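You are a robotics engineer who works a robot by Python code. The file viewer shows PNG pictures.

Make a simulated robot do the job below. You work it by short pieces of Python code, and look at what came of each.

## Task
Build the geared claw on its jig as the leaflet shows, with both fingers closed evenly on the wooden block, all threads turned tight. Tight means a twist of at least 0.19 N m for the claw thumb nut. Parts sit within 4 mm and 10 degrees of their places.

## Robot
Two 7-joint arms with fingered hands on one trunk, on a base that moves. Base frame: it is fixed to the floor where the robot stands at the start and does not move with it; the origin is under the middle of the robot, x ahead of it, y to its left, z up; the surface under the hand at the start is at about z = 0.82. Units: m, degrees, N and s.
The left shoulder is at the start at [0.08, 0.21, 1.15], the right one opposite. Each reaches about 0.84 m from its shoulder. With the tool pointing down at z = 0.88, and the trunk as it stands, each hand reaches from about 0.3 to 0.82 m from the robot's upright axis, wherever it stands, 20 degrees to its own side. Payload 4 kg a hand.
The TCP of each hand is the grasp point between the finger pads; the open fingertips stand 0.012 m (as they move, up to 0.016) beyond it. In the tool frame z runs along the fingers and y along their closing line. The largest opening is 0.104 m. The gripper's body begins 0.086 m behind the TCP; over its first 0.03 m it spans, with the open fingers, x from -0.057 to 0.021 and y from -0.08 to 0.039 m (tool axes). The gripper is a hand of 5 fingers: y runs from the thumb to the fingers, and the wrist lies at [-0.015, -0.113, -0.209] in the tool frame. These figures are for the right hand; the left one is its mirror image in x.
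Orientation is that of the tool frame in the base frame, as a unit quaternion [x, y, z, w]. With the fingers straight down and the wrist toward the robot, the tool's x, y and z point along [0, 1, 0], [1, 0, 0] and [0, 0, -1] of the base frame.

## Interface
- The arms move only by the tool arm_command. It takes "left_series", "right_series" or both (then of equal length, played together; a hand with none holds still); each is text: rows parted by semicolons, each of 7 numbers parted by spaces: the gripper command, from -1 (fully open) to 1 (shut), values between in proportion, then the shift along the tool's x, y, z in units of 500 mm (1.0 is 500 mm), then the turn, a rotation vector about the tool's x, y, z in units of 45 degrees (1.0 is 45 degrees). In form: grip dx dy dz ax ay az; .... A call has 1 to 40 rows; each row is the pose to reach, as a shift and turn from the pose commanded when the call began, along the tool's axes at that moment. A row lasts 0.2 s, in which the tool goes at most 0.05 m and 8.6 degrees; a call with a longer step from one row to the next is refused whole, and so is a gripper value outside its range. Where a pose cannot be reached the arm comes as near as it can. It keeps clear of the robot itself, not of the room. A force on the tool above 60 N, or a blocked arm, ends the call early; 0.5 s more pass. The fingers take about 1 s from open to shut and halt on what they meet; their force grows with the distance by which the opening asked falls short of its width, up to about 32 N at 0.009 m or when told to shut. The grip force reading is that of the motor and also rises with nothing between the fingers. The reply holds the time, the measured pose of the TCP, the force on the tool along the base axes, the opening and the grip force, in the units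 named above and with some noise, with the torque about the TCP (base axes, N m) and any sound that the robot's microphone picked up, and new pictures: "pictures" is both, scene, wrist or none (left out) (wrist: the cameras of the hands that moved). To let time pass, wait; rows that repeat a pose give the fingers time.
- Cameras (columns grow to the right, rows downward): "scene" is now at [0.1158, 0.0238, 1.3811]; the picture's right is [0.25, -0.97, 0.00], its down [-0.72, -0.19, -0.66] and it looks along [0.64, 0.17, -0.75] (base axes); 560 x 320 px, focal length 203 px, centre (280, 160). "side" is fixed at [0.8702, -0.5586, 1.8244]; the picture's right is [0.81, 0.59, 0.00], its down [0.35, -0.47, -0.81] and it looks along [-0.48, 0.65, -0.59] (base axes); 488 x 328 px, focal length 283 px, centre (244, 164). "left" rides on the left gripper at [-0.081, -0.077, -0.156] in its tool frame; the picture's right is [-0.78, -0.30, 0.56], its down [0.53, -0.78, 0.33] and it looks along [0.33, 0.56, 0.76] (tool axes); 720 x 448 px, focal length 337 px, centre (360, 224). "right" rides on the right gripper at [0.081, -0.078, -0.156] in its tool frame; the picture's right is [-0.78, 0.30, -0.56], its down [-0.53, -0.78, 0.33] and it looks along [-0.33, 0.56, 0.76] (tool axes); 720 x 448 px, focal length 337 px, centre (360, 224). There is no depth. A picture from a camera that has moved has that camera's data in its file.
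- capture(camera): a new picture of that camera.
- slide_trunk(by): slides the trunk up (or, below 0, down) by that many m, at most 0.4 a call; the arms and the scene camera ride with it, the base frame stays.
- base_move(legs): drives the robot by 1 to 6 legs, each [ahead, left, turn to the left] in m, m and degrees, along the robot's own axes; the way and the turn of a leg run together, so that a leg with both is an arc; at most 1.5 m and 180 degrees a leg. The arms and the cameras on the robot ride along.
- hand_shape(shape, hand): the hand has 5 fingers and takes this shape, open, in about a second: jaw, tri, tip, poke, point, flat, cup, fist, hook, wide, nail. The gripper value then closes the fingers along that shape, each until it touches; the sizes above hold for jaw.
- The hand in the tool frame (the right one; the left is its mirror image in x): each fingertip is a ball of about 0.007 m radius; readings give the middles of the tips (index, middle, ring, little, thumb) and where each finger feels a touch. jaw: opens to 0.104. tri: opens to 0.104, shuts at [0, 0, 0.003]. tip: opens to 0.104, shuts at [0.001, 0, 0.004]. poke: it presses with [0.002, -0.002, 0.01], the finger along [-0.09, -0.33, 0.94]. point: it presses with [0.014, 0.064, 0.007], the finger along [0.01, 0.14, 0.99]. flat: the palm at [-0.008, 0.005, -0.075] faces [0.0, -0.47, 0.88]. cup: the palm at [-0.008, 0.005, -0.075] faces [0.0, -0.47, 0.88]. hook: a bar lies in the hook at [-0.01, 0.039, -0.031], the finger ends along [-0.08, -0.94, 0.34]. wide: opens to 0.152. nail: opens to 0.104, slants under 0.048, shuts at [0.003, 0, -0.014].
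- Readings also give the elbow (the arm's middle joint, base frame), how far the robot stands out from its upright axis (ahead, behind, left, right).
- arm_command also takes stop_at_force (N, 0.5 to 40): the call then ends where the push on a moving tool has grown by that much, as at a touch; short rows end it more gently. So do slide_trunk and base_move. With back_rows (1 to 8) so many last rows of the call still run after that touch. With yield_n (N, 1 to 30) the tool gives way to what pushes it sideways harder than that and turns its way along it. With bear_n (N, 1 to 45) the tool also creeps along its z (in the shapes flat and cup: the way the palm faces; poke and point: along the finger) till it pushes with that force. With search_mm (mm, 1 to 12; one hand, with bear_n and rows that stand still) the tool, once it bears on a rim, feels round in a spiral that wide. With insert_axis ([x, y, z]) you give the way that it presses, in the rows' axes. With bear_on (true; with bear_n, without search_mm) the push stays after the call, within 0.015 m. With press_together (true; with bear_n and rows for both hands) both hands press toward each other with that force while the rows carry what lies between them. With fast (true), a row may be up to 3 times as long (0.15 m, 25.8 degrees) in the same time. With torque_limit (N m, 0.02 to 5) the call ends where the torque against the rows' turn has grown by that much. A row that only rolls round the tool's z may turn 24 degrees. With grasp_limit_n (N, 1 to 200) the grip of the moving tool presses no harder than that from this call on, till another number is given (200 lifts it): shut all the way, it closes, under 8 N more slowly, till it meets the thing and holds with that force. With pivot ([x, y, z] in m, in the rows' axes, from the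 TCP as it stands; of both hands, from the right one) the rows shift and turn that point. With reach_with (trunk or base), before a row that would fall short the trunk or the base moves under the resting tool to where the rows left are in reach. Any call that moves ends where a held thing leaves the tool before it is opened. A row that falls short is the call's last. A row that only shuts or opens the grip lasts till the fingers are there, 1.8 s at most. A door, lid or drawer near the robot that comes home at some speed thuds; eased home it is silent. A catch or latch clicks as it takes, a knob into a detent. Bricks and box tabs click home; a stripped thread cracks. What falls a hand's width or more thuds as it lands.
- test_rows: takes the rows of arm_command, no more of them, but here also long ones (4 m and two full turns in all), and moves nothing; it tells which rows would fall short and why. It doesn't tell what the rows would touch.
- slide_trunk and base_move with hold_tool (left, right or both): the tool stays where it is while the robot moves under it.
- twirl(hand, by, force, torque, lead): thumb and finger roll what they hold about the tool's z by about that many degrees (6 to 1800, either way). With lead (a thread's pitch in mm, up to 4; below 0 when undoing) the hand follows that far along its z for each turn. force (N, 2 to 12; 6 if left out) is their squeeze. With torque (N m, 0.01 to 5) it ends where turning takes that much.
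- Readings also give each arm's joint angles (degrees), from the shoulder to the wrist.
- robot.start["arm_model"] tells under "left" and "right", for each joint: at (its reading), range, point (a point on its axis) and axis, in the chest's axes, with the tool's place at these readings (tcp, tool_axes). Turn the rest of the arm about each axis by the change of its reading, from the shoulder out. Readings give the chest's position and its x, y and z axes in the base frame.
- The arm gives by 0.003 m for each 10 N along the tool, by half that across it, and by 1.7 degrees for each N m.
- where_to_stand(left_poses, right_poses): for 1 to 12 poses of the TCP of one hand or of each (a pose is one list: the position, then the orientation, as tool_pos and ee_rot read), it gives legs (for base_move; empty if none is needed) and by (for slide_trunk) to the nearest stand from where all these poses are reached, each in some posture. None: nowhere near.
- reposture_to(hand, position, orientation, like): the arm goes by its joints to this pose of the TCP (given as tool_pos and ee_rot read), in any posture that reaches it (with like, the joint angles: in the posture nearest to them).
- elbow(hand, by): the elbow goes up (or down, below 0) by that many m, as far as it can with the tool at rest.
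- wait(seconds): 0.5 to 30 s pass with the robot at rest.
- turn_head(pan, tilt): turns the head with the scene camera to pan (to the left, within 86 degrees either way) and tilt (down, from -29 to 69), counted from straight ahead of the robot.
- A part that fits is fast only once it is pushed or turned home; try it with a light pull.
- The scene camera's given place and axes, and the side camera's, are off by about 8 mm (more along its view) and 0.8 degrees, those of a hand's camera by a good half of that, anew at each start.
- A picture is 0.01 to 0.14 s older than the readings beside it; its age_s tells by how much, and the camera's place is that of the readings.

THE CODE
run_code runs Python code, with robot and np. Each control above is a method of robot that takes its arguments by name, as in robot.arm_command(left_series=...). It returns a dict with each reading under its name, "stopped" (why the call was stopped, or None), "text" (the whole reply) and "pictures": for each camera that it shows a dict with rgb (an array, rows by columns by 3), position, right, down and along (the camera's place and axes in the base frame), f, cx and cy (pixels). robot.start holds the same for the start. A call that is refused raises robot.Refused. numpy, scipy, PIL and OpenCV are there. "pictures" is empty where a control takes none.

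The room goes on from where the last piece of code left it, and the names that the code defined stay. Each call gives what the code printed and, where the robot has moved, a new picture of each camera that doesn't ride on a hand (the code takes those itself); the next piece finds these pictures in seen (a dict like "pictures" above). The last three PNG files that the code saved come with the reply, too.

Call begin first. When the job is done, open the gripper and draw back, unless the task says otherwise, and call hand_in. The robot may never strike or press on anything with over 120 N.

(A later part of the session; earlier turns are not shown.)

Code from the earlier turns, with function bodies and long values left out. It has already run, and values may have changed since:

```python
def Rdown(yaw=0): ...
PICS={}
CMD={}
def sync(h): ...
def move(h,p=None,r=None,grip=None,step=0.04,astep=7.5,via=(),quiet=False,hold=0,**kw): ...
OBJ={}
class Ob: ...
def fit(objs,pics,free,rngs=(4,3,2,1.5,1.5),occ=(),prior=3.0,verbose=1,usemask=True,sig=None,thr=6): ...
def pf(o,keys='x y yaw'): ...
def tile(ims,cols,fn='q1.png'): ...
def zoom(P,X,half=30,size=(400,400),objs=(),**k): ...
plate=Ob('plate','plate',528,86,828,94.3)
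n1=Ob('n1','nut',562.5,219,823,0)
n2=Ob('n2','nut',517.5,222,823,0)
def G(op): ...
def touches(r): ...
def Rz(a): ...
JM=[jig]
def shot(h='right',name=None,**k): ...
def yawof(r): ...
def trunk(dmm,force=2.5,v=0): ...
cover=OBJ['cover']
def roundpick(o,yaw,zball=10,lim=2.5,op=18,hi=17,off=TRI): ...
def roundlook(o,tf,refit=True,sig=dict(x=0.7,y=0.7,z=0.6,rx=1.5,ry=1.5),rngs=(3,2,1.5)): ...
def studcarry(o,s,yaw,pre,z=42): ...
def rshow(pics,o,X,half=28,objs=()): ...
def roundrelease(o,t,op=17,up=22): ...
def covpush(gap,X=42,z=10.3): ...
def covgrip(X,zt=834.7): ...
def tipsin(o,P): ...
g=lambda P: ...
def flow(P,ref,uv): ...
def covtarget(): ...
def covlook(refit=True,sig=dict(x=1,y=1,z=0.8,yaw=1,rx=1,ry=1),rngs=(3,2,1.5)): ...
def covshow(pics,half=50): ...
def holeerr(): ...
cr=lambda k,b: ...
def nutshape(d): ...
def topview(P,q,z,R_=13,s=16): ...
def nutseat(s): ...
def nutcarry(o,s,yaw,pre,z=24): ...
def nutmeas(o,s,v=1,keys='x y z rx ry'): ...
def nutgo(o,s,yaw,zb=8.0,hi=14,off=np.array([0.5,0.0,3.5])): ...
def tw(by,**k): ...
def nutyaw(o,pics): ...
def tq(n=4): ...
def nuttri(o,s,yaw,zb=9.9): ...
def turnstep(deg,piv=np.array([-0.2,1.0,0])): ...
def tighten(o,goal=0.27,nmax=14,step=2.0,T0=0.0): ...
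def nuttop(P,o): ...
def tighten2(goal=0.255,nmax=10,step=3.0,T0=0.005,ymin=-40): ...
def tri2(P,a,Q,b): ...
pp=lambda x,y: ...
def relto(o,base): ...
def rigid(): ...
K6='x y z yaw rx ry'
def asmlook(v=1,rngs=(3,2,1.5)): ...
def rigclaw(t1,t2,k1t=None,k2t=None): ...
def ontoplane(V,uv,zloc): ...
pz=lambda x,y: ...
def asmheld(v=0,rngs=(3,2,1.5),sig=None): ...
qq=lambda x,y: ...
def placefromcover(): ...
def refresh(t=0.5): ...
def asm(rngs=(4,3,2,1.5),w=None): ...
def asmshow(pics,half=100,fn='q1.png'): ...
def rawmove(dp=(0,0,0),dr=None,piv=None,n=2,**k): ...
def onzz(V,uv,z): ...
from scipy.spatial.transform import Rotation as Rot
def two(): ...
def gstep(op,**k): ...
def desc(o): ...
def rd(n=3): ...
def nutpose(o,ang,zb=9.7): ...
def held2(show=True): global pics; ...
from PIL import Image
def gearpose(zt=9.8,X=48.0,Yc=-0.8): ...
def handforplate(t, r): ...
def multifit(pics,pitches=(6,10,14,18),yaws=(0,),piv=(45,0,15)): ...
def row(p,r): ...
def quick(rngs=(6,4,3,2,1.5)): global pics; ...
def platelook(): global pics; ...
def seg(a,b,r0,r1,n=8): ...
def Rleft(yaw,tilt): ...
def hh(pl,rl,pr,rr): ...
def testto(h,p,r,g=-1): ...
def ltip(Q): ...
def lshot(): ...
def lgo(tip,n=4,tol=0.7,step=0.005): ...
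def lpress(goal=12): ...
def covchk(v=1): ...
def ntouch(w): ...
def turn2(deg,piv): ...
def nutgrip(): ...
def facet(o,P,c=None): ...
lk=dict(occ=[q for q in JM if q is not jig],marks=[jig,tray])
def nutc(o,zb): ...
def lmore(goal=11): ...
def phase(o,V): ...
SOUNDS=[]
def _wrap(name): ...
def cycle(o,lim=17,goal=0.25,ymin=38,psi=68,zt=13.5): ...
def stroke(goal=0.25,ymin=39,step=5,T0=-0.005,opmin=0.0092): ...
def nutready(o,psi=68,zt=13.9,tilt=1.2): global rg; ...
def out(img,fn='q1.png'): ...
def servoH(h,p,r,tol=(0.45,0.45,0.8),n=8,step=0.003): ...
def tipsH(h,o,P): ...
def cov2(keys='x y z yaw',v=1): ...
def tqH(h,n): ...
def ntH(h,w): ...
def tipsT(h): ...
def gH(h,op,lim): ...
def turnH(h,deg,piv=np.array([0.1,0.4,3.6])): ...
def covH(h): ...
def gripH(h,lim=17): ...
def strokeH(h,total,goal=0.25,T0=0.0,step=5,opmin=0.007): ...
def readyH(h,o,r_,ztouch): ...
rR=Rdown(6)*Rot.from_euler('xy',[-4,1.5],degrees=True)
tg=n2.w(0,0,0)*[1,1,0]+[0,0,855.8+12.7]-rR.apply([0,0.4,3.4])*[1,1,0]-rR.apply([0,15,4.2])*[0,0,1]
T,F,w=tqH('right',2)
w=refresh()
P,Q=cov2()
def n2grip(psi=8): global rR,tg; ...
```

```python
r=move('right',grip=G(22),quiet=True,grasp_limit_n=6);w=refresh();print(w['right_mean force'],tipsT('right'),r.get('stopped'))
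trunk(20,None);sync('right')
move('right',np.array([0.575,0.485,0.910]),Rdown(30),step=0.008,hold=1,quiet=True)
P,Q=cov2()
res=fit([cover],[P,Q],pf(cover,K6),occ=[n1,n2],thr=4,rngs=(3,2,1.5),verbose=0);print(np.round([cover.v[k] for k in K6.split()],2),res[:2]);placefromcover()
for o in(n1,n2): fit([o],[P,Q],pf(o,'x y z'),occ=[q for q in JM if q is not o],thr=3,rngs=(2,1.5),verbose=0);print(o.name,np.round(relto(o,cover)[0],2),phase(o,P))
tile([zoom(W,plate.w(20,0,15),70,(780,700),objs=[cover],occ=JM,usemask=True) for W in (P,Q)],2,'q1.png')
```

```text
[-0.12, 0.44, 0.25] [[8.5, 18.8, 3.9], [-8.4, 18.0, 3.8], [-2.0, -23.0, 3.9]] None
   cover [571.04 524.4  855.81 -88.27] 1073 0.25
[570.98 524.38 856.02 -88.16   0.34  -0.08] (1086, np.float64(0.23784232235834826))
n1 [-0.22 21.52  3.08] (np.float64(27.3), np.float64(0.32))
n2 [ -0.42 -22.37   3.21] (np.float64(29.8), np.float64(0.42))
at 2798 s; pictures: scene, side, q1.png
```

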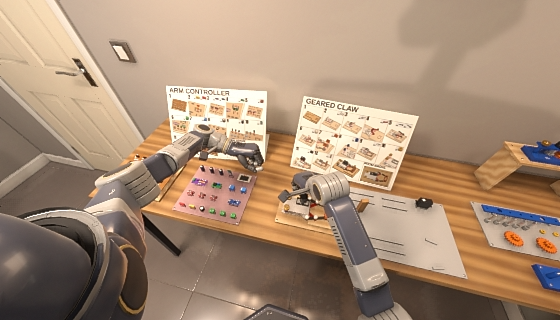

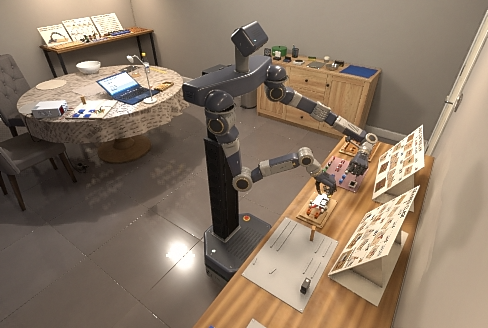

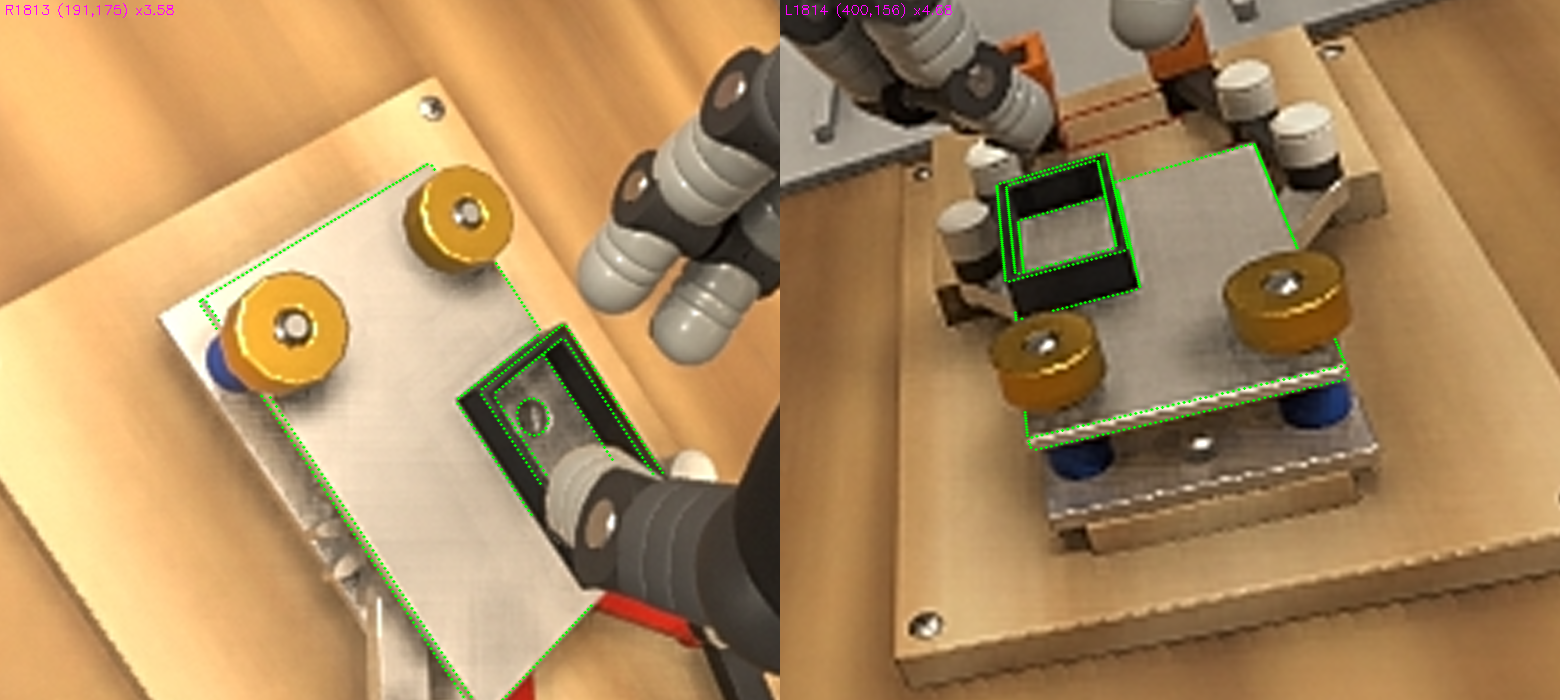

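```python
def n2grip(psi=8,tilt=8,lim=22):
    global rR,tg
    rR=Rdown(psi)*Rot.from_euler('xy',[-tilt,1.0],degrees=True)
    tg=n2.w(0,0,0)*[1,1,0]+[-0.5,0,855.8+12.7]-rR.apply([0,0.6,3.4])*[1,1,0]-rR.apply([0,15,4.2])*[0,0,1]
    move('right',(tg+[0,0,30])/1000,rR,step=0.008,quiet=True,grip=G(20.5))
    V=servoH('right',tg+[0,0,15],rR,tol=(0.4,0.4,1.0),step=0.005)
    trunk(tg[2]+1.0-V['vp'][2]*1000,2.5)
    for i in range(4):
        w=refresh();V=shot(verbose=0,**lk);tp=tipsH('right',cover,V)
        dz=V['vp'][2]*1000-tg[2]+0.15
        if w['right_mean force'][2]>0.9 or dz<0.25: break
        trunk(-min(dz,0.7),None)
    print(np.round(V['vp']*1000-tg,1),w['right_mean force'],tp,touches(w))
    w=gH('right',12,5)
    if ntH('right',w)==3:
        w=gH('right',7,12)
        if ntH('right',w)==3: w=gH('right',2.5,lim)
    V=shot(verbose=0,**lk);print(w['right_ft_torque'],tipsH('right',cover,V))
    return ntH('right',w)==3 and w['right_grasp_force']>14
def fastturn(h,deg,limit,per=3.0,piv=np.array([0.0,0.5,3.6])):
    p,r=CMD[h];c=p+r.apply(piv/1000);r2=Rz(-deg)*r
    res=move(h,c-r2.apply(piv/1000),r2,astep=per,quiet=True,torque_limit=limit)
    print('stopped:',res.get('stopped'),'T',res[h+'_ft_torque'],'F',res[h+'_force'],'gf',res[h+'_grasp_force'],'op',res[h+'_opening'],'yaw %.1f'%yawof(Rot.from_quat(res[h+'_ee_rot'])),ntH(h,res));return res
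if n2grip():
    res=fastturn('right',33,0.27)
    T,F,w=tqH('right',3);print(T,F,w['right_grasp_force'],w['right_opening'],tipsT('right'),ntH('right',w))
    move('right',grip=G(20.5),quiet=True);w=refresh();print(w['right_mean force'])
```

```text
servo right 1 [-0.08  0.35 -0.66] [ 0.3  0.  -0. ]
[-0.   0.2 -0.2] [-0.2, 0.33, 0.04] [[-10.5, -7.5, 13.1], [5.7, -5.2, 12.9], [1.4, -41.5, 9.1]] []
grip 12 5 op 0.0138 gf 5.0 F [0.27, -0.14, -0.22] n 3 [[9.4, 12.1, 3.8], [-8.6, 13.6, 4.2], [0.1, -14.3, 2.9]]
grip 7 12 op 0.0128 gf 12.2 F [0.0, 0.06, 0.15] n 3 [[9.4, 12.1, 3.8], [-9.6, 13.3, 4.4], [-0.7, -14.2, 2.0]]
grip 2.5 22 op 0.01 gf 21.6 F [-0.09, 0.21, -0.27] n 3 [[9.6, 11.4, 3.8], [-9.3, 12.0, 3.6], [0.0, -13.9, 2.6]]
[0.0, 0.03, 0.04] [[-11.3, -13.3, 12.3], [7.5, -10.7, 12.3], [0.9, -37.3, 9.9]]
R t=2812 p=[0.5479 0.5238 0.8704] yaw=-20.3 z=[ 0.143 -0.031 -0.989] F=[1.0, 1.5, -0.1] T=[0.01, 0.03, -0.04] op=0.0083 gf=21.6 STOP: stopped in row 11 (right hand): the torque grew by the amount asked; the commanded pose is now the measured one
stopped: stopped in row 11 (right hand): the torque grew by the amount asked; the commanded pose is now the measured one T [0.01, 0.03, -0.04] F [1.0, 1.5, -0.1] gf 21.6 op 0.0083 yaw -20.3 1
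[ 0.02 -0.04 -0.07] [-2.2667  1.0667  4.5   ] 0.0 0.0013 [[8.1, 6.2, 3.0], [-8.9, 8.5, 4.1], [6.5, -8.6, 3.9]] 2
[-0.75, -0.33, 0.15]
at 2817 s; pictures: scene, side
```

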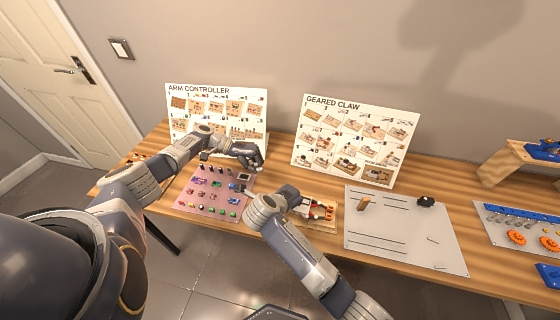

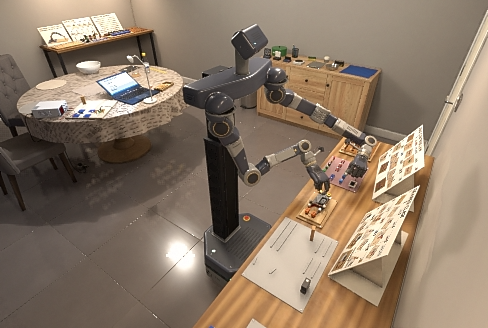

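```python
P=shot(verbose=0,**lk);Q=lshot()
tile([zoom(W,plate.w(30,0,15),90,(780,700),objs=[cover],occ=JM,usemask=True) for W in (P,Q)],2,'q1.png')
```

```text
at 2817 s; pictures: q1.png
```

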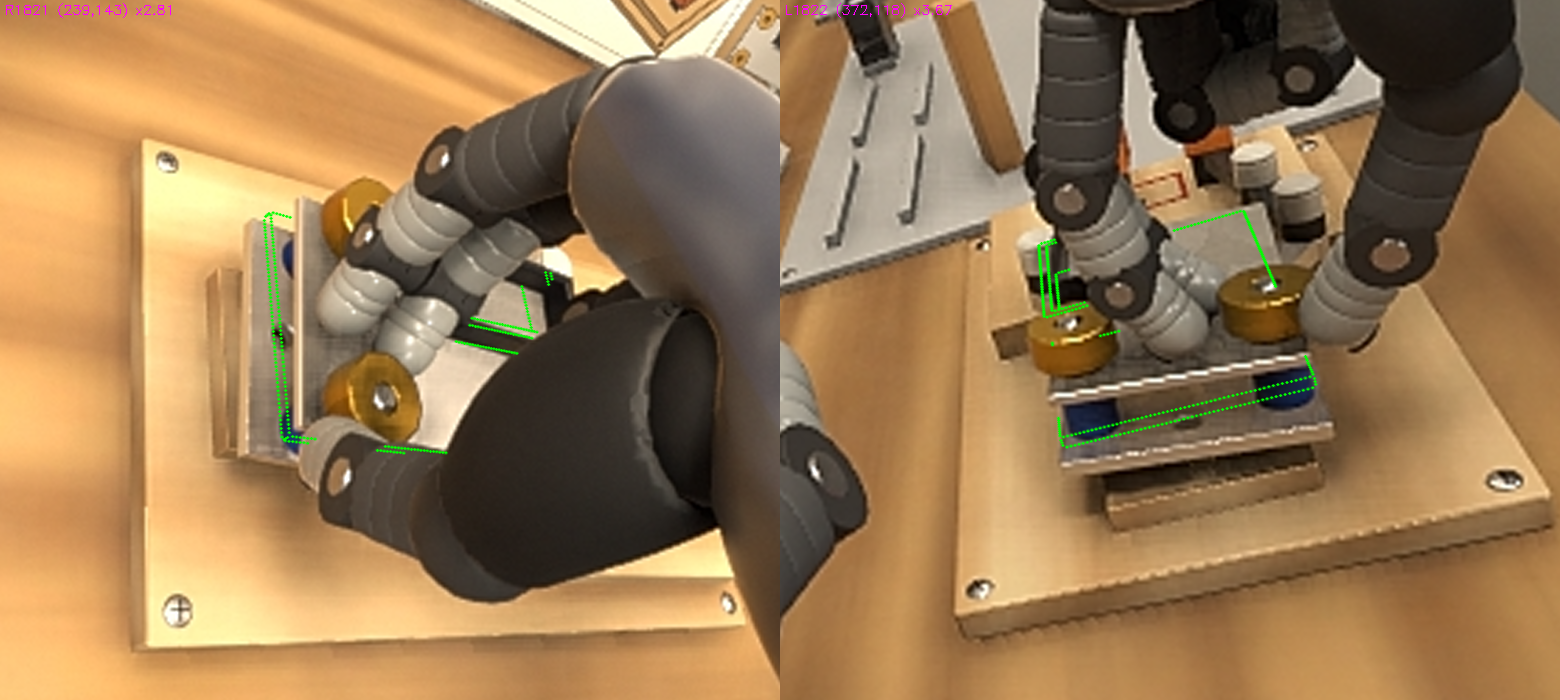

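```python
v0=dict(cover.v);best=None
for dz,yw,rx in((5,-92,3),(7,-92,5),(4,-91,2),(8,-94,4)):
    cover.v.update(v0);cover.v.update(z=856+dz,yaw=yw,rx=rx,ry=0,y=522)
    res=fit([cover],[P,Q],pf(cover,K6),occ=[n1,n2],thr=4,rngs=(6,4,3,2,1.5),verbose=0);sc=res[0]/(0.15+res[1]);print(res[0],round(float(res[1]),2),np.round([cover.v[k] for k in K6.split()],1))
    if best is None or sc>best[0]: best=(sc,dict(cover.v))
cover.v.update(best[1]);placefromcover();print(tipsH('right',cover,P),np.round([plate.v[k] for k in K6.split()],1))
tile([zoom(W,plate.w(30,0,15),90,(780,700),objs=[cover,plate],occ=JM,usemask=True) for W in (P,Q)],2,'q1.png')
```

```text
541 0.16 [570.7 524.1 864.1 -92.2   3.8  -3.4]
545 0.16 [570.7 524.1 864.1 -92.2   3.8  -3.4]
541 0.16 [570.7 524.1 864.1 -92.2   3.8  -3.4]
545 0.16 [570.7 524.1 864.1 -92.2   3.8  -3.4]
[[-6.6, -3.5, 12.9], [9.8, -9.4, 11.8], [-9.0, -36.9, 9.0]] [572.  531.3 846.3 -92.2   3.8  -3.4]
at 2817 s; pictures: q1.png
```

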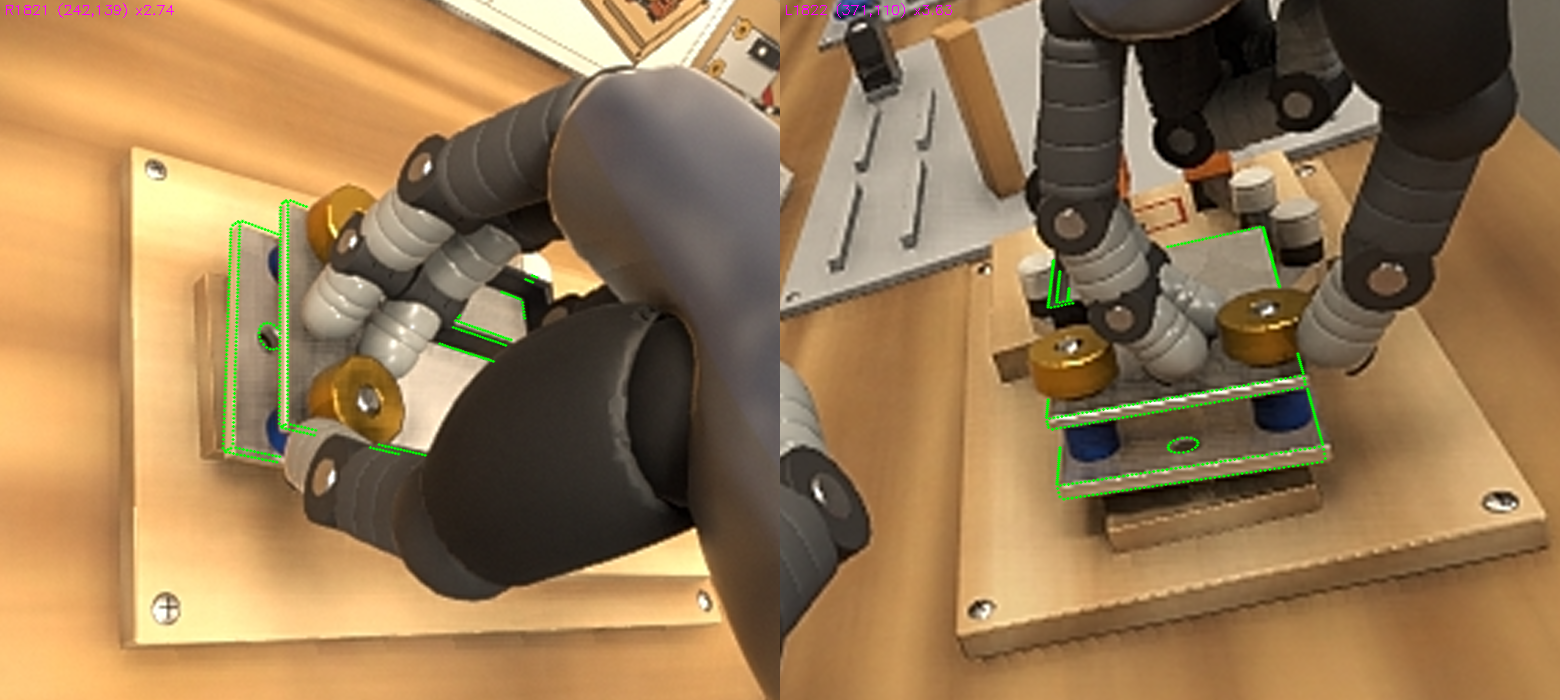

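```python
def look6(starts=((0,0,0,0),(-8,4,-3.8,3.4),(-4,2,-2,1.7))):
    P=shot(verbose=0,**lk);Q=lshot();v0=dict(cover.v);best=None
    for dz,dy,a,b in starts:
        cover.v.update(v0);cover.v.update(z=v0['z']+dz,yaw=v0['yaw']+dy,rx=v0['rx']+a,ry=v0['ry']+b)
        res=fit([cover],[P,Q],pf(cover,K6),occ=[n1,n2],thr=4,rngs=(5,3,2,1.5),verbose=0);sc=res[0]/(0.15+res[1])
        if best is None or sc>best[0]: best=(sc,dict(cover.v),res[:2])
    cover.v.update(best[1]);placefromcover();print('plate',np.round([plate.v[k] for k in K6.split()],1),best[2][0],round(float(best[2][1]),2),'tips',tipsH('right',cover,P),'hand',np.round(P['vp']*1000,1));return P,Q
sync('right')
r=move('right',CMD['right'][0]+[-0.0025,0,0],step=0.0007,stop_at_force=2.5);w=refresh();print(w['right_mean force'])
P,Q=look6()
tile([zoom(W,plate.w(30,0,15),90,(780,700),objs=[cover,plate],occ=JM,usemask=True) for W in (P,Q)],2,'q1.png')
```

```text
R t=2818 p=[0.5447 0.5258 0.8713] yaw=-20.4 z=[ 0.141 -0.024 -0.99 ] F=[-0.1, 0.1, 0.9] T=[-0.03, -0.03, -0.01] op=0.0180 gf=0.5
[-0.06, -0.02, 0.08]
plate [570.6 530.6 837.8 -89.1   0.3  -0. ] 637 0.21 tips [[-2.2, -4.9, 14.3], [12.5, -12.7, 13.8], [-7.5, -39.7, 10.4]] hand [544.7 525.7 871.7]
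at 2819 s; pictures: scene, side, q1.png
```

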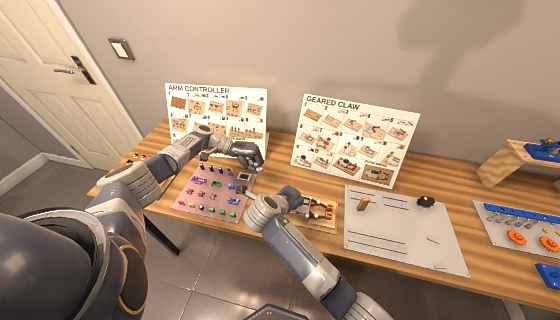

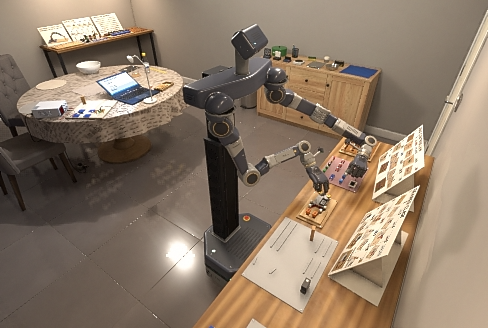

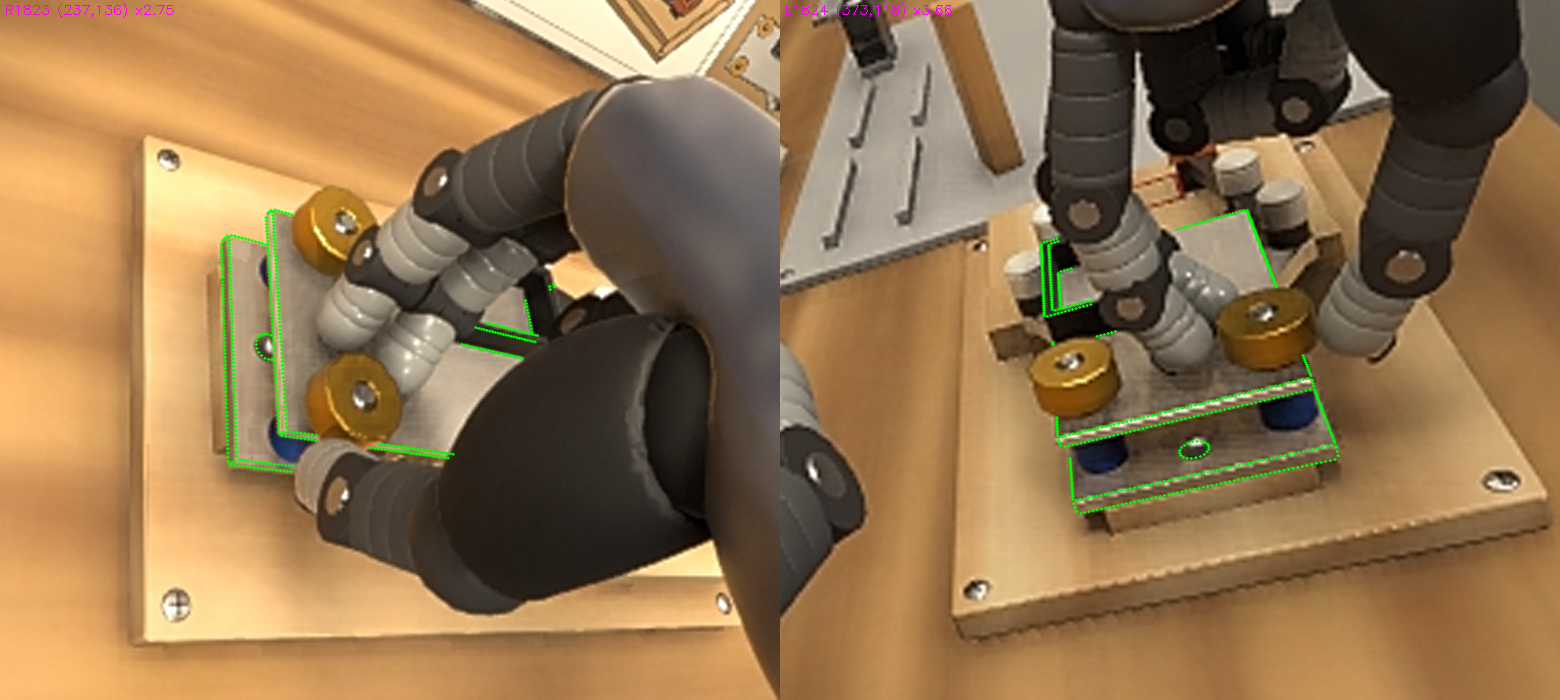

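```python
trunk(20,None);sync('right')
move('right',np.array([0.575,0.485,0.910]),Rdown(30),step=0.008,hold=1,quiet=True,grip=G(24),grasp_limit_n=5)
P,Q=cov2()
for o in(n1,n2): fit([o],[P,Q],pf(o,'x y z'),occ=[q for q in JM if q is not o],thr=3,rngs=(2,1.5),verbose=0);print(o.name,np.round(relto(o,cover)[0],2),phase(o,P))
print(SOUNDS)
names=[n for n in PICS if n.startswith('R') and int(n[1:])>1760 and abs(PICS[n]['vp'][2]-0.908)<0.008 and abs(yawof(PICS[n]['vr'])-30)<3];print(names)
tile([np.array(Image.fromarray(facet(o,PICS[n])).resize((400,400),Image.BICUBIC)) for o in(n2,n1) for n in names[-4:]],len(names[-4:]),'q1.png')
```

```text
['stopped: the held thing left the tool; the commanded pose is now the measured one'] F [-1.3, 0.0, -0.9]
   cover [570.67 524.7  855.76 -89.2 ] 1110 0.27
n1 [-0.34 21.46  3.4 ] (np.float64(21.9), np.float64(0.45))
n2 [ -0.29 -22.48   3.39] (np.float64(28.5), np.float64(0.44))
[]
['R1777', 'R1794', 'R1813', 'R1825']
at 2822 s; pictures: scene, side, q1.png
```

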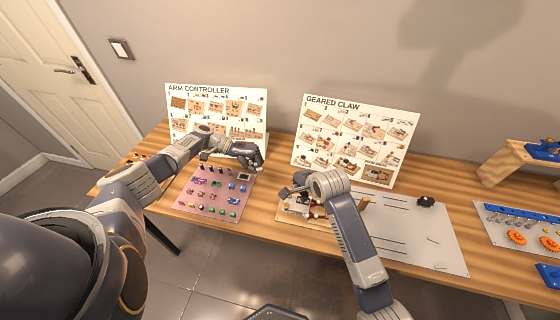

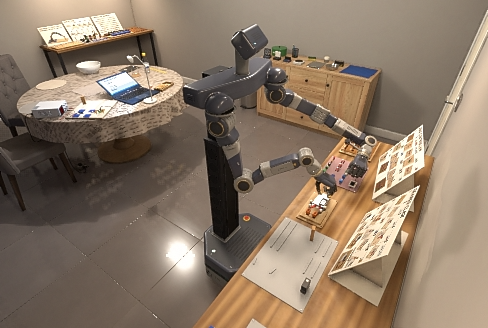

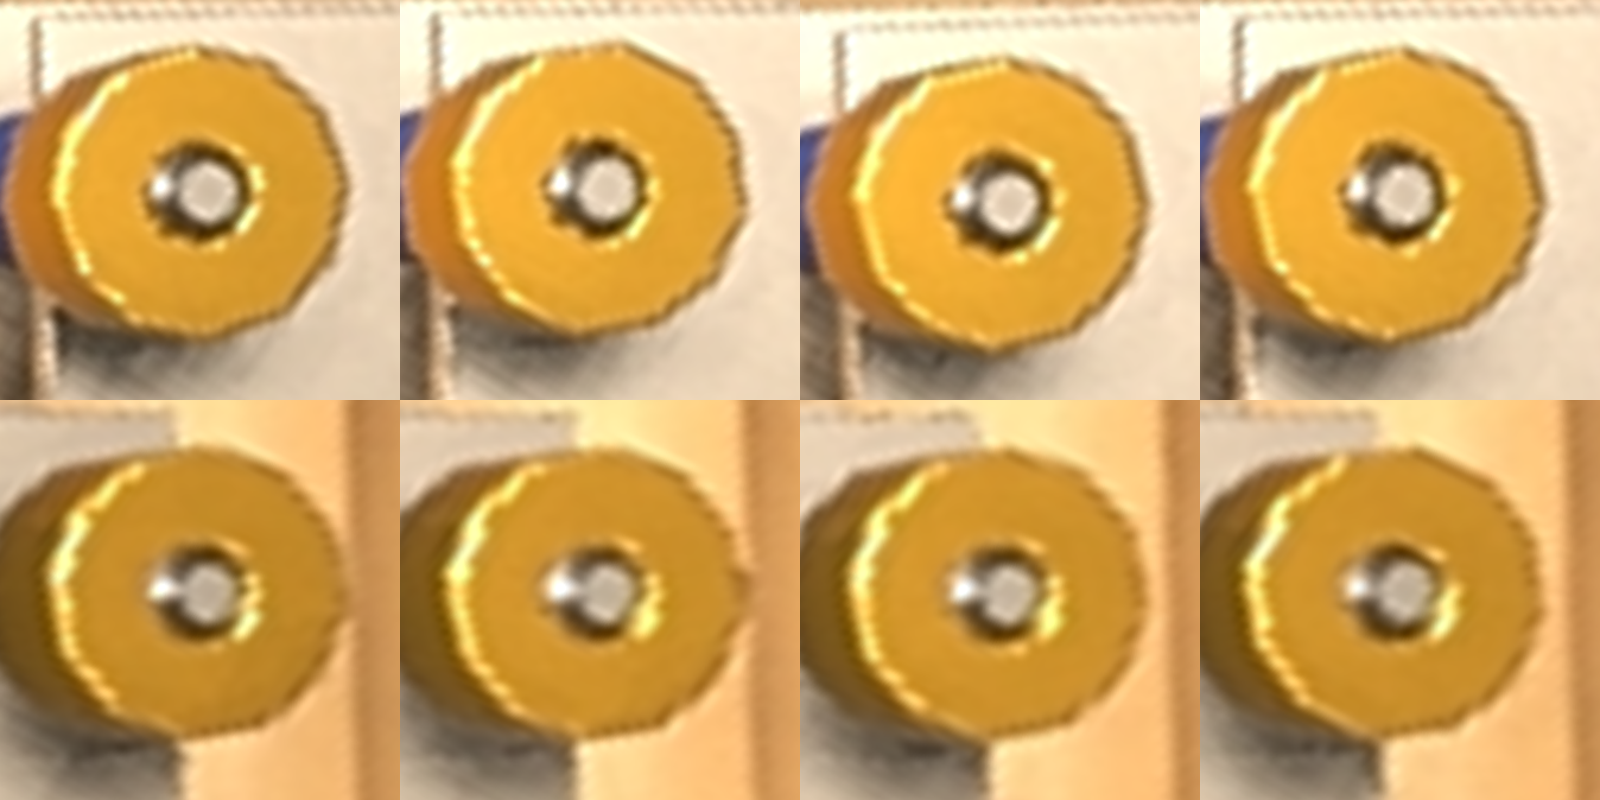

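```python
PH0={'n1':(phase(n1,P)[0]-cover.v['yaw'])%30,'n2':(phase(n2,P)[0]-cover.v['yaw'])%30};print(PH0)
plate.v.update(z=837.5,rx=0,ry=0)
print([n for n in PICS if not n[1:].isdigit()][:40], list(PICS)[:45])
```

```text
{'n1': np.float64(21.09926053691575), 'n2': np.float64(27.699260536915745)}
['pa', 'pf', 'p3b', 'p5b', 'pa2', 'hn1', 'hn1r', 'hn2', 'ht1', 'ht1r', 'ht2'] ['a1', 'a2', 'b1', 'p3', 'p4', 'p5', 'p10', 'p9', 'p8', 'pa', 'pf', 'p12', 'p7', 'p6', 'p11', 'p1', 'p3b', 'p5b', 'pa2', 'r0', 'r1', 'r2', 'r3', 'r4', 'r5', 'r6', 'r7', 'r8', 'r9', 'r10', 'r11', 'r12', 'l1', 'l2', 'l3', 'l4', 'l5', 'l6', 'l7', 'l8', 'hn1', 'hn1r', 'hn2', 'ht1', 'ht1r']
at 2822 s; pictures: none, as the robot has not moved
```

```python
out(PICS['p11']['rgb'],'q1.png');out(PICS['p12']['rgb'],'q2.png');out(PICS['pa2']['rgb'],'q3.png')
```

```text
at 2822 s; pictures: q1.png, q2.png, q3.png
```

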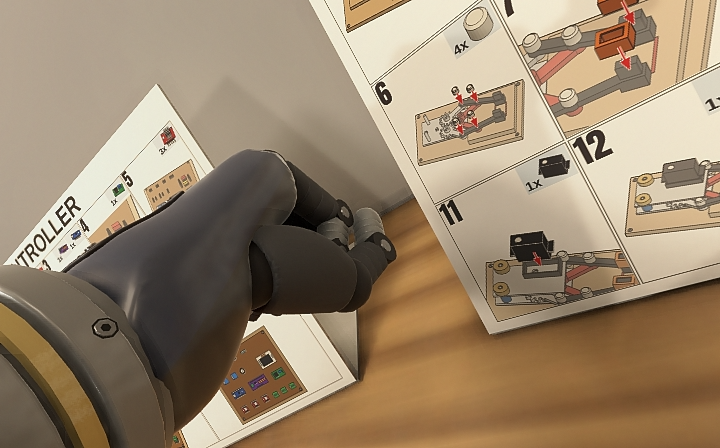

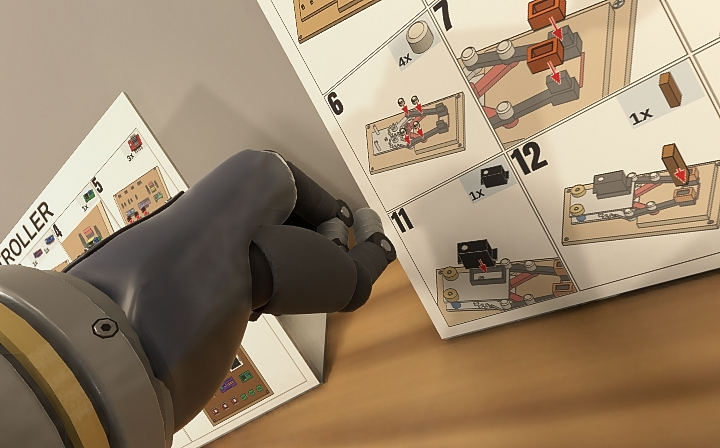

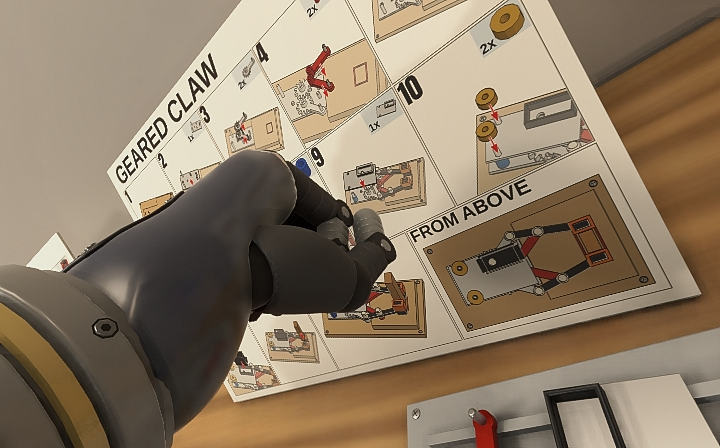

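```python
import inspect
import types
fs=[(k,v) for k,v in globals().items() if isinstance(v,types.FunctionType)]
s=[]
for k,v in fs:
    try: s.append(k+str(inspect.signature(v)))
    except Exception as e: s.append(k)
t=' | '.join(s)
print(len(t)); print(t[:7500])
```

```text
9824
save(p, name, scale=1) | upd(r) | ray(p, u, v) | onz(p, u, v, z) | proj(p, X) | tri(obs) | pose(h) | Rdown(yaw=0) | fmt(rows) | mkrows(h, wps, grip=None, step=0.04, astep=7.5, start=None) | brief(h, r=None) | cmd(h, rows, quiet=False, **kw) | test(h, wps) | move(h, p=None, r=None, grip=None, step=0.04, astep=7.5, via=(), quiet=False, hold=0, **kw) | cap(c, name=None, scale=0) | crop(p, u0, v0, u1, v1, name, scale=4, grid=0) | match(P, Q, ratio=0.7) | least_squares(fun, x0, jac='2-point', bounds=(-inf, inf), method='trf', ftol=1e-08, xtol=1e-08, gtol=1e-08, x_scale=None, loss='linear', f_scale=1.0, diff_step=None, tr_solver=None, tr_options=None, jac_sparsity=None, max_nfev=None, verbose=0, args=(), kwargs=None, callback=None, workers=None) | chest() | fk(h, q, full=False) | ik(h, p, r, q0=None, dz=0) | distL(X) | leafpose(y, z, d=0.205) | rect(P, u0, u1, v0, v1, s=5000) | leafuv(u, v, d=0.2) | panel(col, row, name, w=1, du=0.0, dv=0.0, s=9000) | sync(h) | extra(r) | sheet(names, fn, cols=2, sc=1.0) | Rt(yaw, pitch=0, roll=0) | orth(M) | setcam(P, c, Rm) | handmask(P) | feats(P) | BA(names, tracks, he=None, freeK=True, verbose=1, X0=None) | g(P) | guided(P, Q, tol=2.0) | find(a) | ortho(P, x0, x1, y0, y1, z, s=4000, grid=0.01, label=True) | out(img, fn='q1.png') | map_coordinates(input, coordinates, output=None, order=3, mode='constant', cval=0.0, prefilter=True) | rectp(x0, x1, y0, y1) | rot2(a) | PR(poly, z0, z1, e='tbv', **k) | CY(x, y, r, z0, z1, e='tbv', **k) | CI(x, y, r, z, **k) | LN(poly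, z, closed=True, **k) | camR(P) | pmm(P, X) | visible(o, P, occ=(), usemask=True) | measure(o, P, rng=3, occ=(), thr=6, usemask=True) | getp(f) | setp(f, v) | fit(objs, pics, free, rngs=(4, 3, 2, 1.5, 1.5), occ=(), prior=3.0, verbose=1, usemask=True, sig=None, thr=6) | pf(o, keys='x y yaw') | overlay(P, objs, box=None, scale=4, occ=(), pad=14, size=None, usemask=False, draw=True, col=(0, 255, 0)) | tile(ims, cols, fn='q1.png') | seenby(o, pics, frac=0.5, n=8) | jigshape(d) | trayshape(d) | zoom(P, X, half=30, size=(400, 400), objs=(), **k) | plateshape(d) | gearshape(d) | linkshape(d) | fingshape(sg) | capshape(d) | tubeshape(d) | padshape(d) | covershape(d) | servoshape(d) | blockshape(d) | servo(p, r, tol=0.5, n=4, h='right', P=None, lk={}, **k) | dims(t, skip='') | near(objs, pics, frac=0.4, n=8) | fitgroup(os_, extra='', skip='', **k) | spsolve(A, b, permc_spec=None, use_umfpack=True) | pjac(P, X) | movecam(P, d) | toolof(P, he=None) | joint(pics, objs, free, tracks, Xs, iters=4, rng=1.5) | initcam(P) | loc(P, marks=None, occ=(), verbose=1, usesift=True) | fkj(h, q) | reach(h, p, r, q0=None, dz=0) | eyepose(h, r, target, dist, px) | side(P, x0, x1, z0, z1, y, s=5000) | shot(h='right', name=None, **k) | drawtips(P, tp, tr, tips, dz=0, box=None, sc=7) | savestate() | G(op) | corr(P, p, r, h='right', **k) | tipsmm(h='right') | touches(r) | grab(o, P) | setT(o, t, r) | carry(o, P) | eyeinfo(yaw, pitch, roll, target, dist, px) | Rz(a) | look(o, keys='x y z yaw rx ry', left=True, rngs=(4, 3, 2, 1.5), v=0, **k) | perr(o, t, r) | handfor(o, t, r) | pservo(o, t, r, tol=0.4, atol=0.7, n=5, pics=None, lk={}, ztol=None, **k) | show(pics, objs, fn='q1.png', pad=14, size=(780, 640), **k) | descend(o, t, r, zs, pics, gain=0.5, force=3, lk={}, step=0.001) | down(d, force=4, step=0.0005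, **k) | scan(h, lst, dys=(0, 0.06, 0.12, 0.18), dx=0, q0=None, dz=0) | handballs(op, shape='tip') | sdist(o, X) | clear(p, r, op, objs=None, shape='tip', lim=10, skip=()) | approach(pg, rg, zs=(30, 8), P=None, tol=0.6, lk={}) | _vis0(o, P, occ=(), usemask=True) | pinch(o, lim=8, bear=None, keys='x y yaw') | lift(o, d=6, keys='x y z yaw rx ry', **k) | cr(k, b) | post(X, Y, z=0) | _cmd0(h, rows, quiet=False, **kw) | px2(P, u, v, z) | _hb0(op, shape='tip') | orot(o) | grasp_pose(o, loc_, rel, tcp_off, tilt=0) | minclear(p, r, op, shape, objs) | yawof(r) | look2(o, keys='x y z yaw rx ry', marks=None, thr=4, **k) | virt(Q, Pthen, Pnow) | fuse(o, pairs, keys='x y z yaw rx ry', rngs=(2, 1.5, 1.5), thr=4) | release(o, op, t, r, up=35, keys='x y z yaw rx ry', step=0.004) | scanrel(o, loc_, off, shape, op0, op1, tT, rT, rels=range(-170, 180, 10), th=1.5) | _hb1(op, shape='tip') | ang(o) | edges(s, cam) | rollpose(roll, c) | f(v=0, rngs=(3, 2, 1.5), sig=None) | pathcheck(wps, op, shape, o=None, n=6) | scanlow(o, loc_, off, shape, op0, op1, tT, rT, rels, zs=array([ 0. ,  0.5,  1. ,  1.5,  2. ,  2.5,  3. ,  3.5,  4. ,  4.5,  5. ,  5.5,  6. ,  6.5,  7. ,  7.5,  8. ,  8.5,  9. ,  9.5, 10. , 10.5, 11. , 11.5]), tilt=0) | servo2(p, r, tol=(0.45, 0.45, 0.5), n=8, P=None, lk={}, verbose=1, **k) | replate(pics, occ=(), v=0) | survey(extra=(), v=1, showit=True, keysg='x y yaw') | vis(P, X) | gap(g, k) | wantyaw(g, k, D=30.81) | pinpose(g, k, psi) | setlink(g, k, D=30.81, tol=0.2, n=6) | bright(im, g=0.6) | gam(i, g=0.6) | ftarget(g, k) | tf() | holes(f, g, k) | flook(f, g, k, lk={'thr': 3, 'rngs': (4, 3, 2, 1.5)}, pins=True) | fstep(f, g, k, z, pics, gain=0.6, step=0.002, force=2) | fadj(f, g, k, pics, dz=0, gain=0.8, dpitch=0, droll=0, step=0.001, force=2) | herr(f, g, k) | trunk(dmm, force=2.5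, v=0) | pickround(o, yaw, zball, off=array([0.3, 0. , 3.6]), first=True, xt=0.25, rg=None) | watch(o, n=3, dt=2.0, keys='x y rx ry', **k) | pinpos(i) | look3(o, keys='x y z rx ry', sig={'x': 1, 'y': 1, 'z': 1, 'rx': 3, 'ry': 3}, thr=3, rngs=(4, 3, 2, 1.5)) | hop(o, t, rg, zc=2.5, keys='x y') | regrip(o, t, zball=6.0, lim=2.5, op=14) | refitside(pics, occ=(), far=True) | pinxy(i) | cstep(o, t, z, pics, gain=0.7, tilt=0.0, step=0.002, force=2) | clook(o, t, **k) | cservo(o, t, z, pics, tol=0.35, n=10, zt=1.3) | trunkhome() | meas(o, keys='x y z', occ=(), sig={'x': 1, 'y': 1, 'z': 1, 'rx': 3, 'ry': 3}) | pulltest(o, rg, f, k, zball=7.5, up=2.5, lim=2.5, op=14, off=array([-0.4,  2. ,  3.6])) | shape(s, h='right') | press(X, yaw, forces=(4, 9), occ=(), hold=5, stop=True) | fullsurvey(showit=True, extra=()) | lowpinch(o, yaw, off, first=True, lim=2, xt=0.35) | setdown(o, t, op=19, up=25) | leaf(p, r, op, sh) | railpick(o, yaw=1.8, zball=6.5, lim=2.5) | capcarry(o, i, yaw, pre) | capinsert(o, tc, pics) | caprelease(o, tc) | topoke(X, yaw, h=15) | unpress(up=25) | c3fit(span=3) | istouch() | rollstroke(zl=6.5, dirn=(0, -1, 0), L=12, back=2.5) | setlying(o, C, ang_) | lyfit(o, pics, C, a0, z=847.7, span=6) | lygrasp(o, zl=5.3, h=9.6, tilt=0, z0=841.5, sgn=1) | pivotposes(o, t0, t1, zl=6.5, h=10.1, n=8, z0=841.5) | pp(x, y) | setclaw(t1, t2) | toplate(X) | pushpose(t, gap=0) | clawfit(pics, t0s=(10, 15, 20, 25, 30, 35, 40, 45), v=0) | follow() | twopics(extra=()) | clawall(pics, t0s, v=0) | gpush(t, gap=0, z=853) | armpush(o, t, opening, gap=0, z=861.5, rad=6) | pusharm(o, t1, opening, z=861.5, gap=3, up=30) | platefit(pics, v=1) | flatpick(o, rel, zball, off, lim=4, op=20, hi=16, loc_=(0, 0), keys='x y yaw', shp='tri') | _hb2(op, shape='tip') | padtarget(f) | padlook(o, f, refit=True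, sig={'x': 0.7, 'y': 0.7, 'z': 0.6, 'yaw': 2, 'rx': 1.5, 'ry': 1.5}, rngs=(3, 2, 1.5)) | padshow(pics, o, f, half=28) | gservo(o, tf, lookf, z, pics, tol=0.3, atol=1.0, n=12, zt=1.0, force=2) | lf() | ginsert(o, tf, lookf, zs, force=2.0, slip=0.9) | flatregrip(o, zs=825.5, zball=10, lim=4, op=20) | studxy(s) | roundpick(o, yaw, zball=10, lim=2.5, op=18, hi=17, off=array([-0.4,  2. ,  3.6])) | roundlook(o, tf, refit=True, sig={'x': 0.7, 'y': 0.7, 'z': 0.6, 'rx': 1.5, 'ry': 1.5}, rngs=(3, 2, 1.5)) | studcarry(o, s, yaw, pre, z=42) | rshow(pics, o, X, half=28,
at 2822 s; pictures: none, as the robot has not moved
```

```python
print(t[7500:])
for k in ['jig','plate','g1','g2','k1','k2','f1','f2','d1','d2','cover','servo','block','n1','n2']:
    o=OBJ[k]; print(k,{a:round(float(b),1) for a,b in o.v.items()})
print(vars(OBJ['servo']).keys())
from PIL import Image
Image.fromarray(PICS['p11']['rgb']).resize((1440,896),Image.LANCZOS).save('q1.png')
Image.fromarray(PICS['p12']['rgb']).resize((1440,896),Image.LANCZOS).save('q2.png')
Image.fromarray(PICS['pa2']['rgb']).resize((1440,896),Image.LANCZOS).save('q3.png')
```

```text
objs=()) | roundrelease(o, t, op=17, up=22) | covpush(gap, X=42, z=10.3) | covgrip(X, zt=834.7) | tipsin(o, P) | flow(P, ref, uv) | covtarget() | covlook(refit=True, sig={'x': 1, 'y': 1, 'z': 0.8, 'yaw': 1, 'rx': 1, 'ry': 1}, rngs=(3, 2, 1.5)) | covshow(pics, half=50) | holeerr() | nutshape(d) | topview(P, q, z, R_=13, s=16) | nutseat(s) | nutcarry(o, s, yaw, pre, z=24) | nutmeas(o, s, v=1, keys='x y z rx ry') | nutgo(o, s, yaw, zb=8.0, hi=14, off=array([0.5, 0. , 3.5])) | tw(by, **k) | nutyaw(o, pics) | tq(n=4) | nuttri(o, s, yaw, zb=9.9) | turnstep(deg, piv=array([-0.2,  1. ,  0. ])) | tighten(o, goal=0.27, nmax=14, step=2.0, T0=0.0) | nuttop(P, o) | tighten2(goal=0.255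, nmax=10, step=3.0, T0=0.005, ymin=-40) | tri2(P, a, Q, b) | qq(x, y) | relto(o, base) | rigid() | asmlook(v=1, rngs=(3, 2, 1.5)) | rigclaw(t1, t2, k1t=None, k2t=None) | ontoplane(V, uv, zloc) | pz(x, y) | asmheld(v=0, rngs=(3, 2, 1.5), sig=None) | placefromcover() | refresh(t=0.5) | asm(rngs=(4, 3, 2, 1.5), w=None) | asmshow(pics, half=100, fn='q1.png') | rawmove(dp=(0, 0, 0), dr=None, piv=None, n=2, **k) | onzz(V, uv, z) | two() | gstep(op, **k) | desc(o) | rd(n=3) | nutpose(o, ang, zb=9.7) | held2(show=True) | gearpose(zt=9.8, X=48.0, Yc=-0.8) | handforplate(t, r) | multifit(pics, pitches=(6, 10, 14, 18), yaws=(0,), piv=(45, 0, 15)) | row(p, r) | quick(rngs=(6, 4, 3, 2, 1.5)) | platelook() | seg(a, b, r0, r1, n=8) | Rleft(yaw, tilt) | hh(pl, rl, pr, rr) | testto(h, p, r, g=-1) | ltip(Q) | lshot() | lgo(tip, n=4, tol=0.7, step=0.005) | lpress(goal=12) | covchk(v=1) | ntouch(w) | turn2(deg, piv) | stroke(goal=0.25, ymin=39, step=5, T0=-0.005, opmin=0.0092) | nutgrip() | facet(o, P, c=None) | nutc(o, zb) | lmore(goal=11) | phase(o, V) | nutready(o, psi=68, zt=13.9, tilt=1.2) | _wrap(name) | cycle(o, lim=17, goal=0.25, ymin=38, psi=68, zt=13.5) | servoH(h, p, r, tol=(0.45, 0.45, 0.8), n=8, step=0.003) | tipsH(h, o, P) | cov2(keys='x y z yaw', v=1) | tqH(h, n) | ntH(h, w) | tipsT(h) | gH(h, op, lim) | turnH(h, deg, piv=array([0.1, 0.4, 3.6])) | covH(h) | strokeH(h, total, goal=0.25, T0=0.0, step=5, opmin=0.007) | readyH(h, o, r_, ztouch) | gripH(h, lim=17) | n2grip(psi=8, tilt=8, lim=22) | fastturn(h, deg, limit, per=3.0, piv=array([0. , 0.5, 3.6])) | look6(starts=((0, 0, 0, 0), (-8, 4, -3.8, 3.4), (-4, 2, -2, 1.7)))
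jig {'x': 569.9, 'y': 530.8, 'z': 828.9, 'yaw': -88.2, 'rx': 0.0, 'ry': 0.0}
plate {'x': 570.5, 'y': 530.7, 'z': 837.5, 'yaw': -89.2, 'rx': 0.0, 'ry': 0.0}
g1 {'x': 556.2, 'y': 482.5, 'z': 841.8, 'yaw': -127.2, 'rx': 0.0, 'ry': 0.0}
g2 {'x': 586.2, 'y': 482.9, 'z': 841.8, 'yaw': -53.2, 'rx': 0.0, 'ry': 0.0}
k1 {'x': 563.6, 'y': 452.6, 'z': 841.9, 'yaw': -127.2, 'rx': 0.0, 'ry': 0.0, 'roll': 0.0}
k2 {'x': 579.6, 'y': 452.8, 'z': 841.9, 'yaw': -53.2, 'rx': 0.0, 'ry': 0.0}
f1 {'x': 610.2, 'y': 450.9, 'z': 848.3, 'yaw': -102.3, 'rx': 0.0, 'ry': 0.0}
f2 {'x': 532.0, 'y': 450.6, 'z': 848.3, 'yaw': -76.1, 'rx': 0.0, 'ry': 0.0}
d1 {'x': 594.1, 'y': 378.6, 'z': 854.3, 'yaw': -88.8, 'rx': 0.0, 'ry': 0.0}
d2 {'x': 550.1, 'y': 378.9, 'z': 854.3, 'yaw': -89.6, 'rx': 0.0, 'ry': 0.0}
cover {'x': 570.7, 'y': 524.7, 'z': 855.8, 'yaw': -89.2, 'rx': 0.0, 'ry': 0.0}
servo {'x': 710.2, 'y': 46.7, 'z': 832.9, 'yaw': -88.2, 'rx': 0.0, 'ry': 0.0}
block {'x': 628.4, 'y': 264.8, 'z': 825.3, 'yaw': -71.2, 'rx': 0.0, 'ry': 0.0}
n1 {'x': 592.1, 'y': 525.3, 'z': 859.2, 'yaw': 98.5, 'rx': 0.0, 'ry': 0.0}
n2 {'x': 548.2, 'y': 524.7, 'z': 859.2, 'yaw': 3.7, 'rx': 0.0, 'ry': 0.0}
dict_keys(['name', 'typ', 'v', 'step', 'n', 'held'])
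at 2822 s; pictures: q1.png, q2.png, q3.png
```

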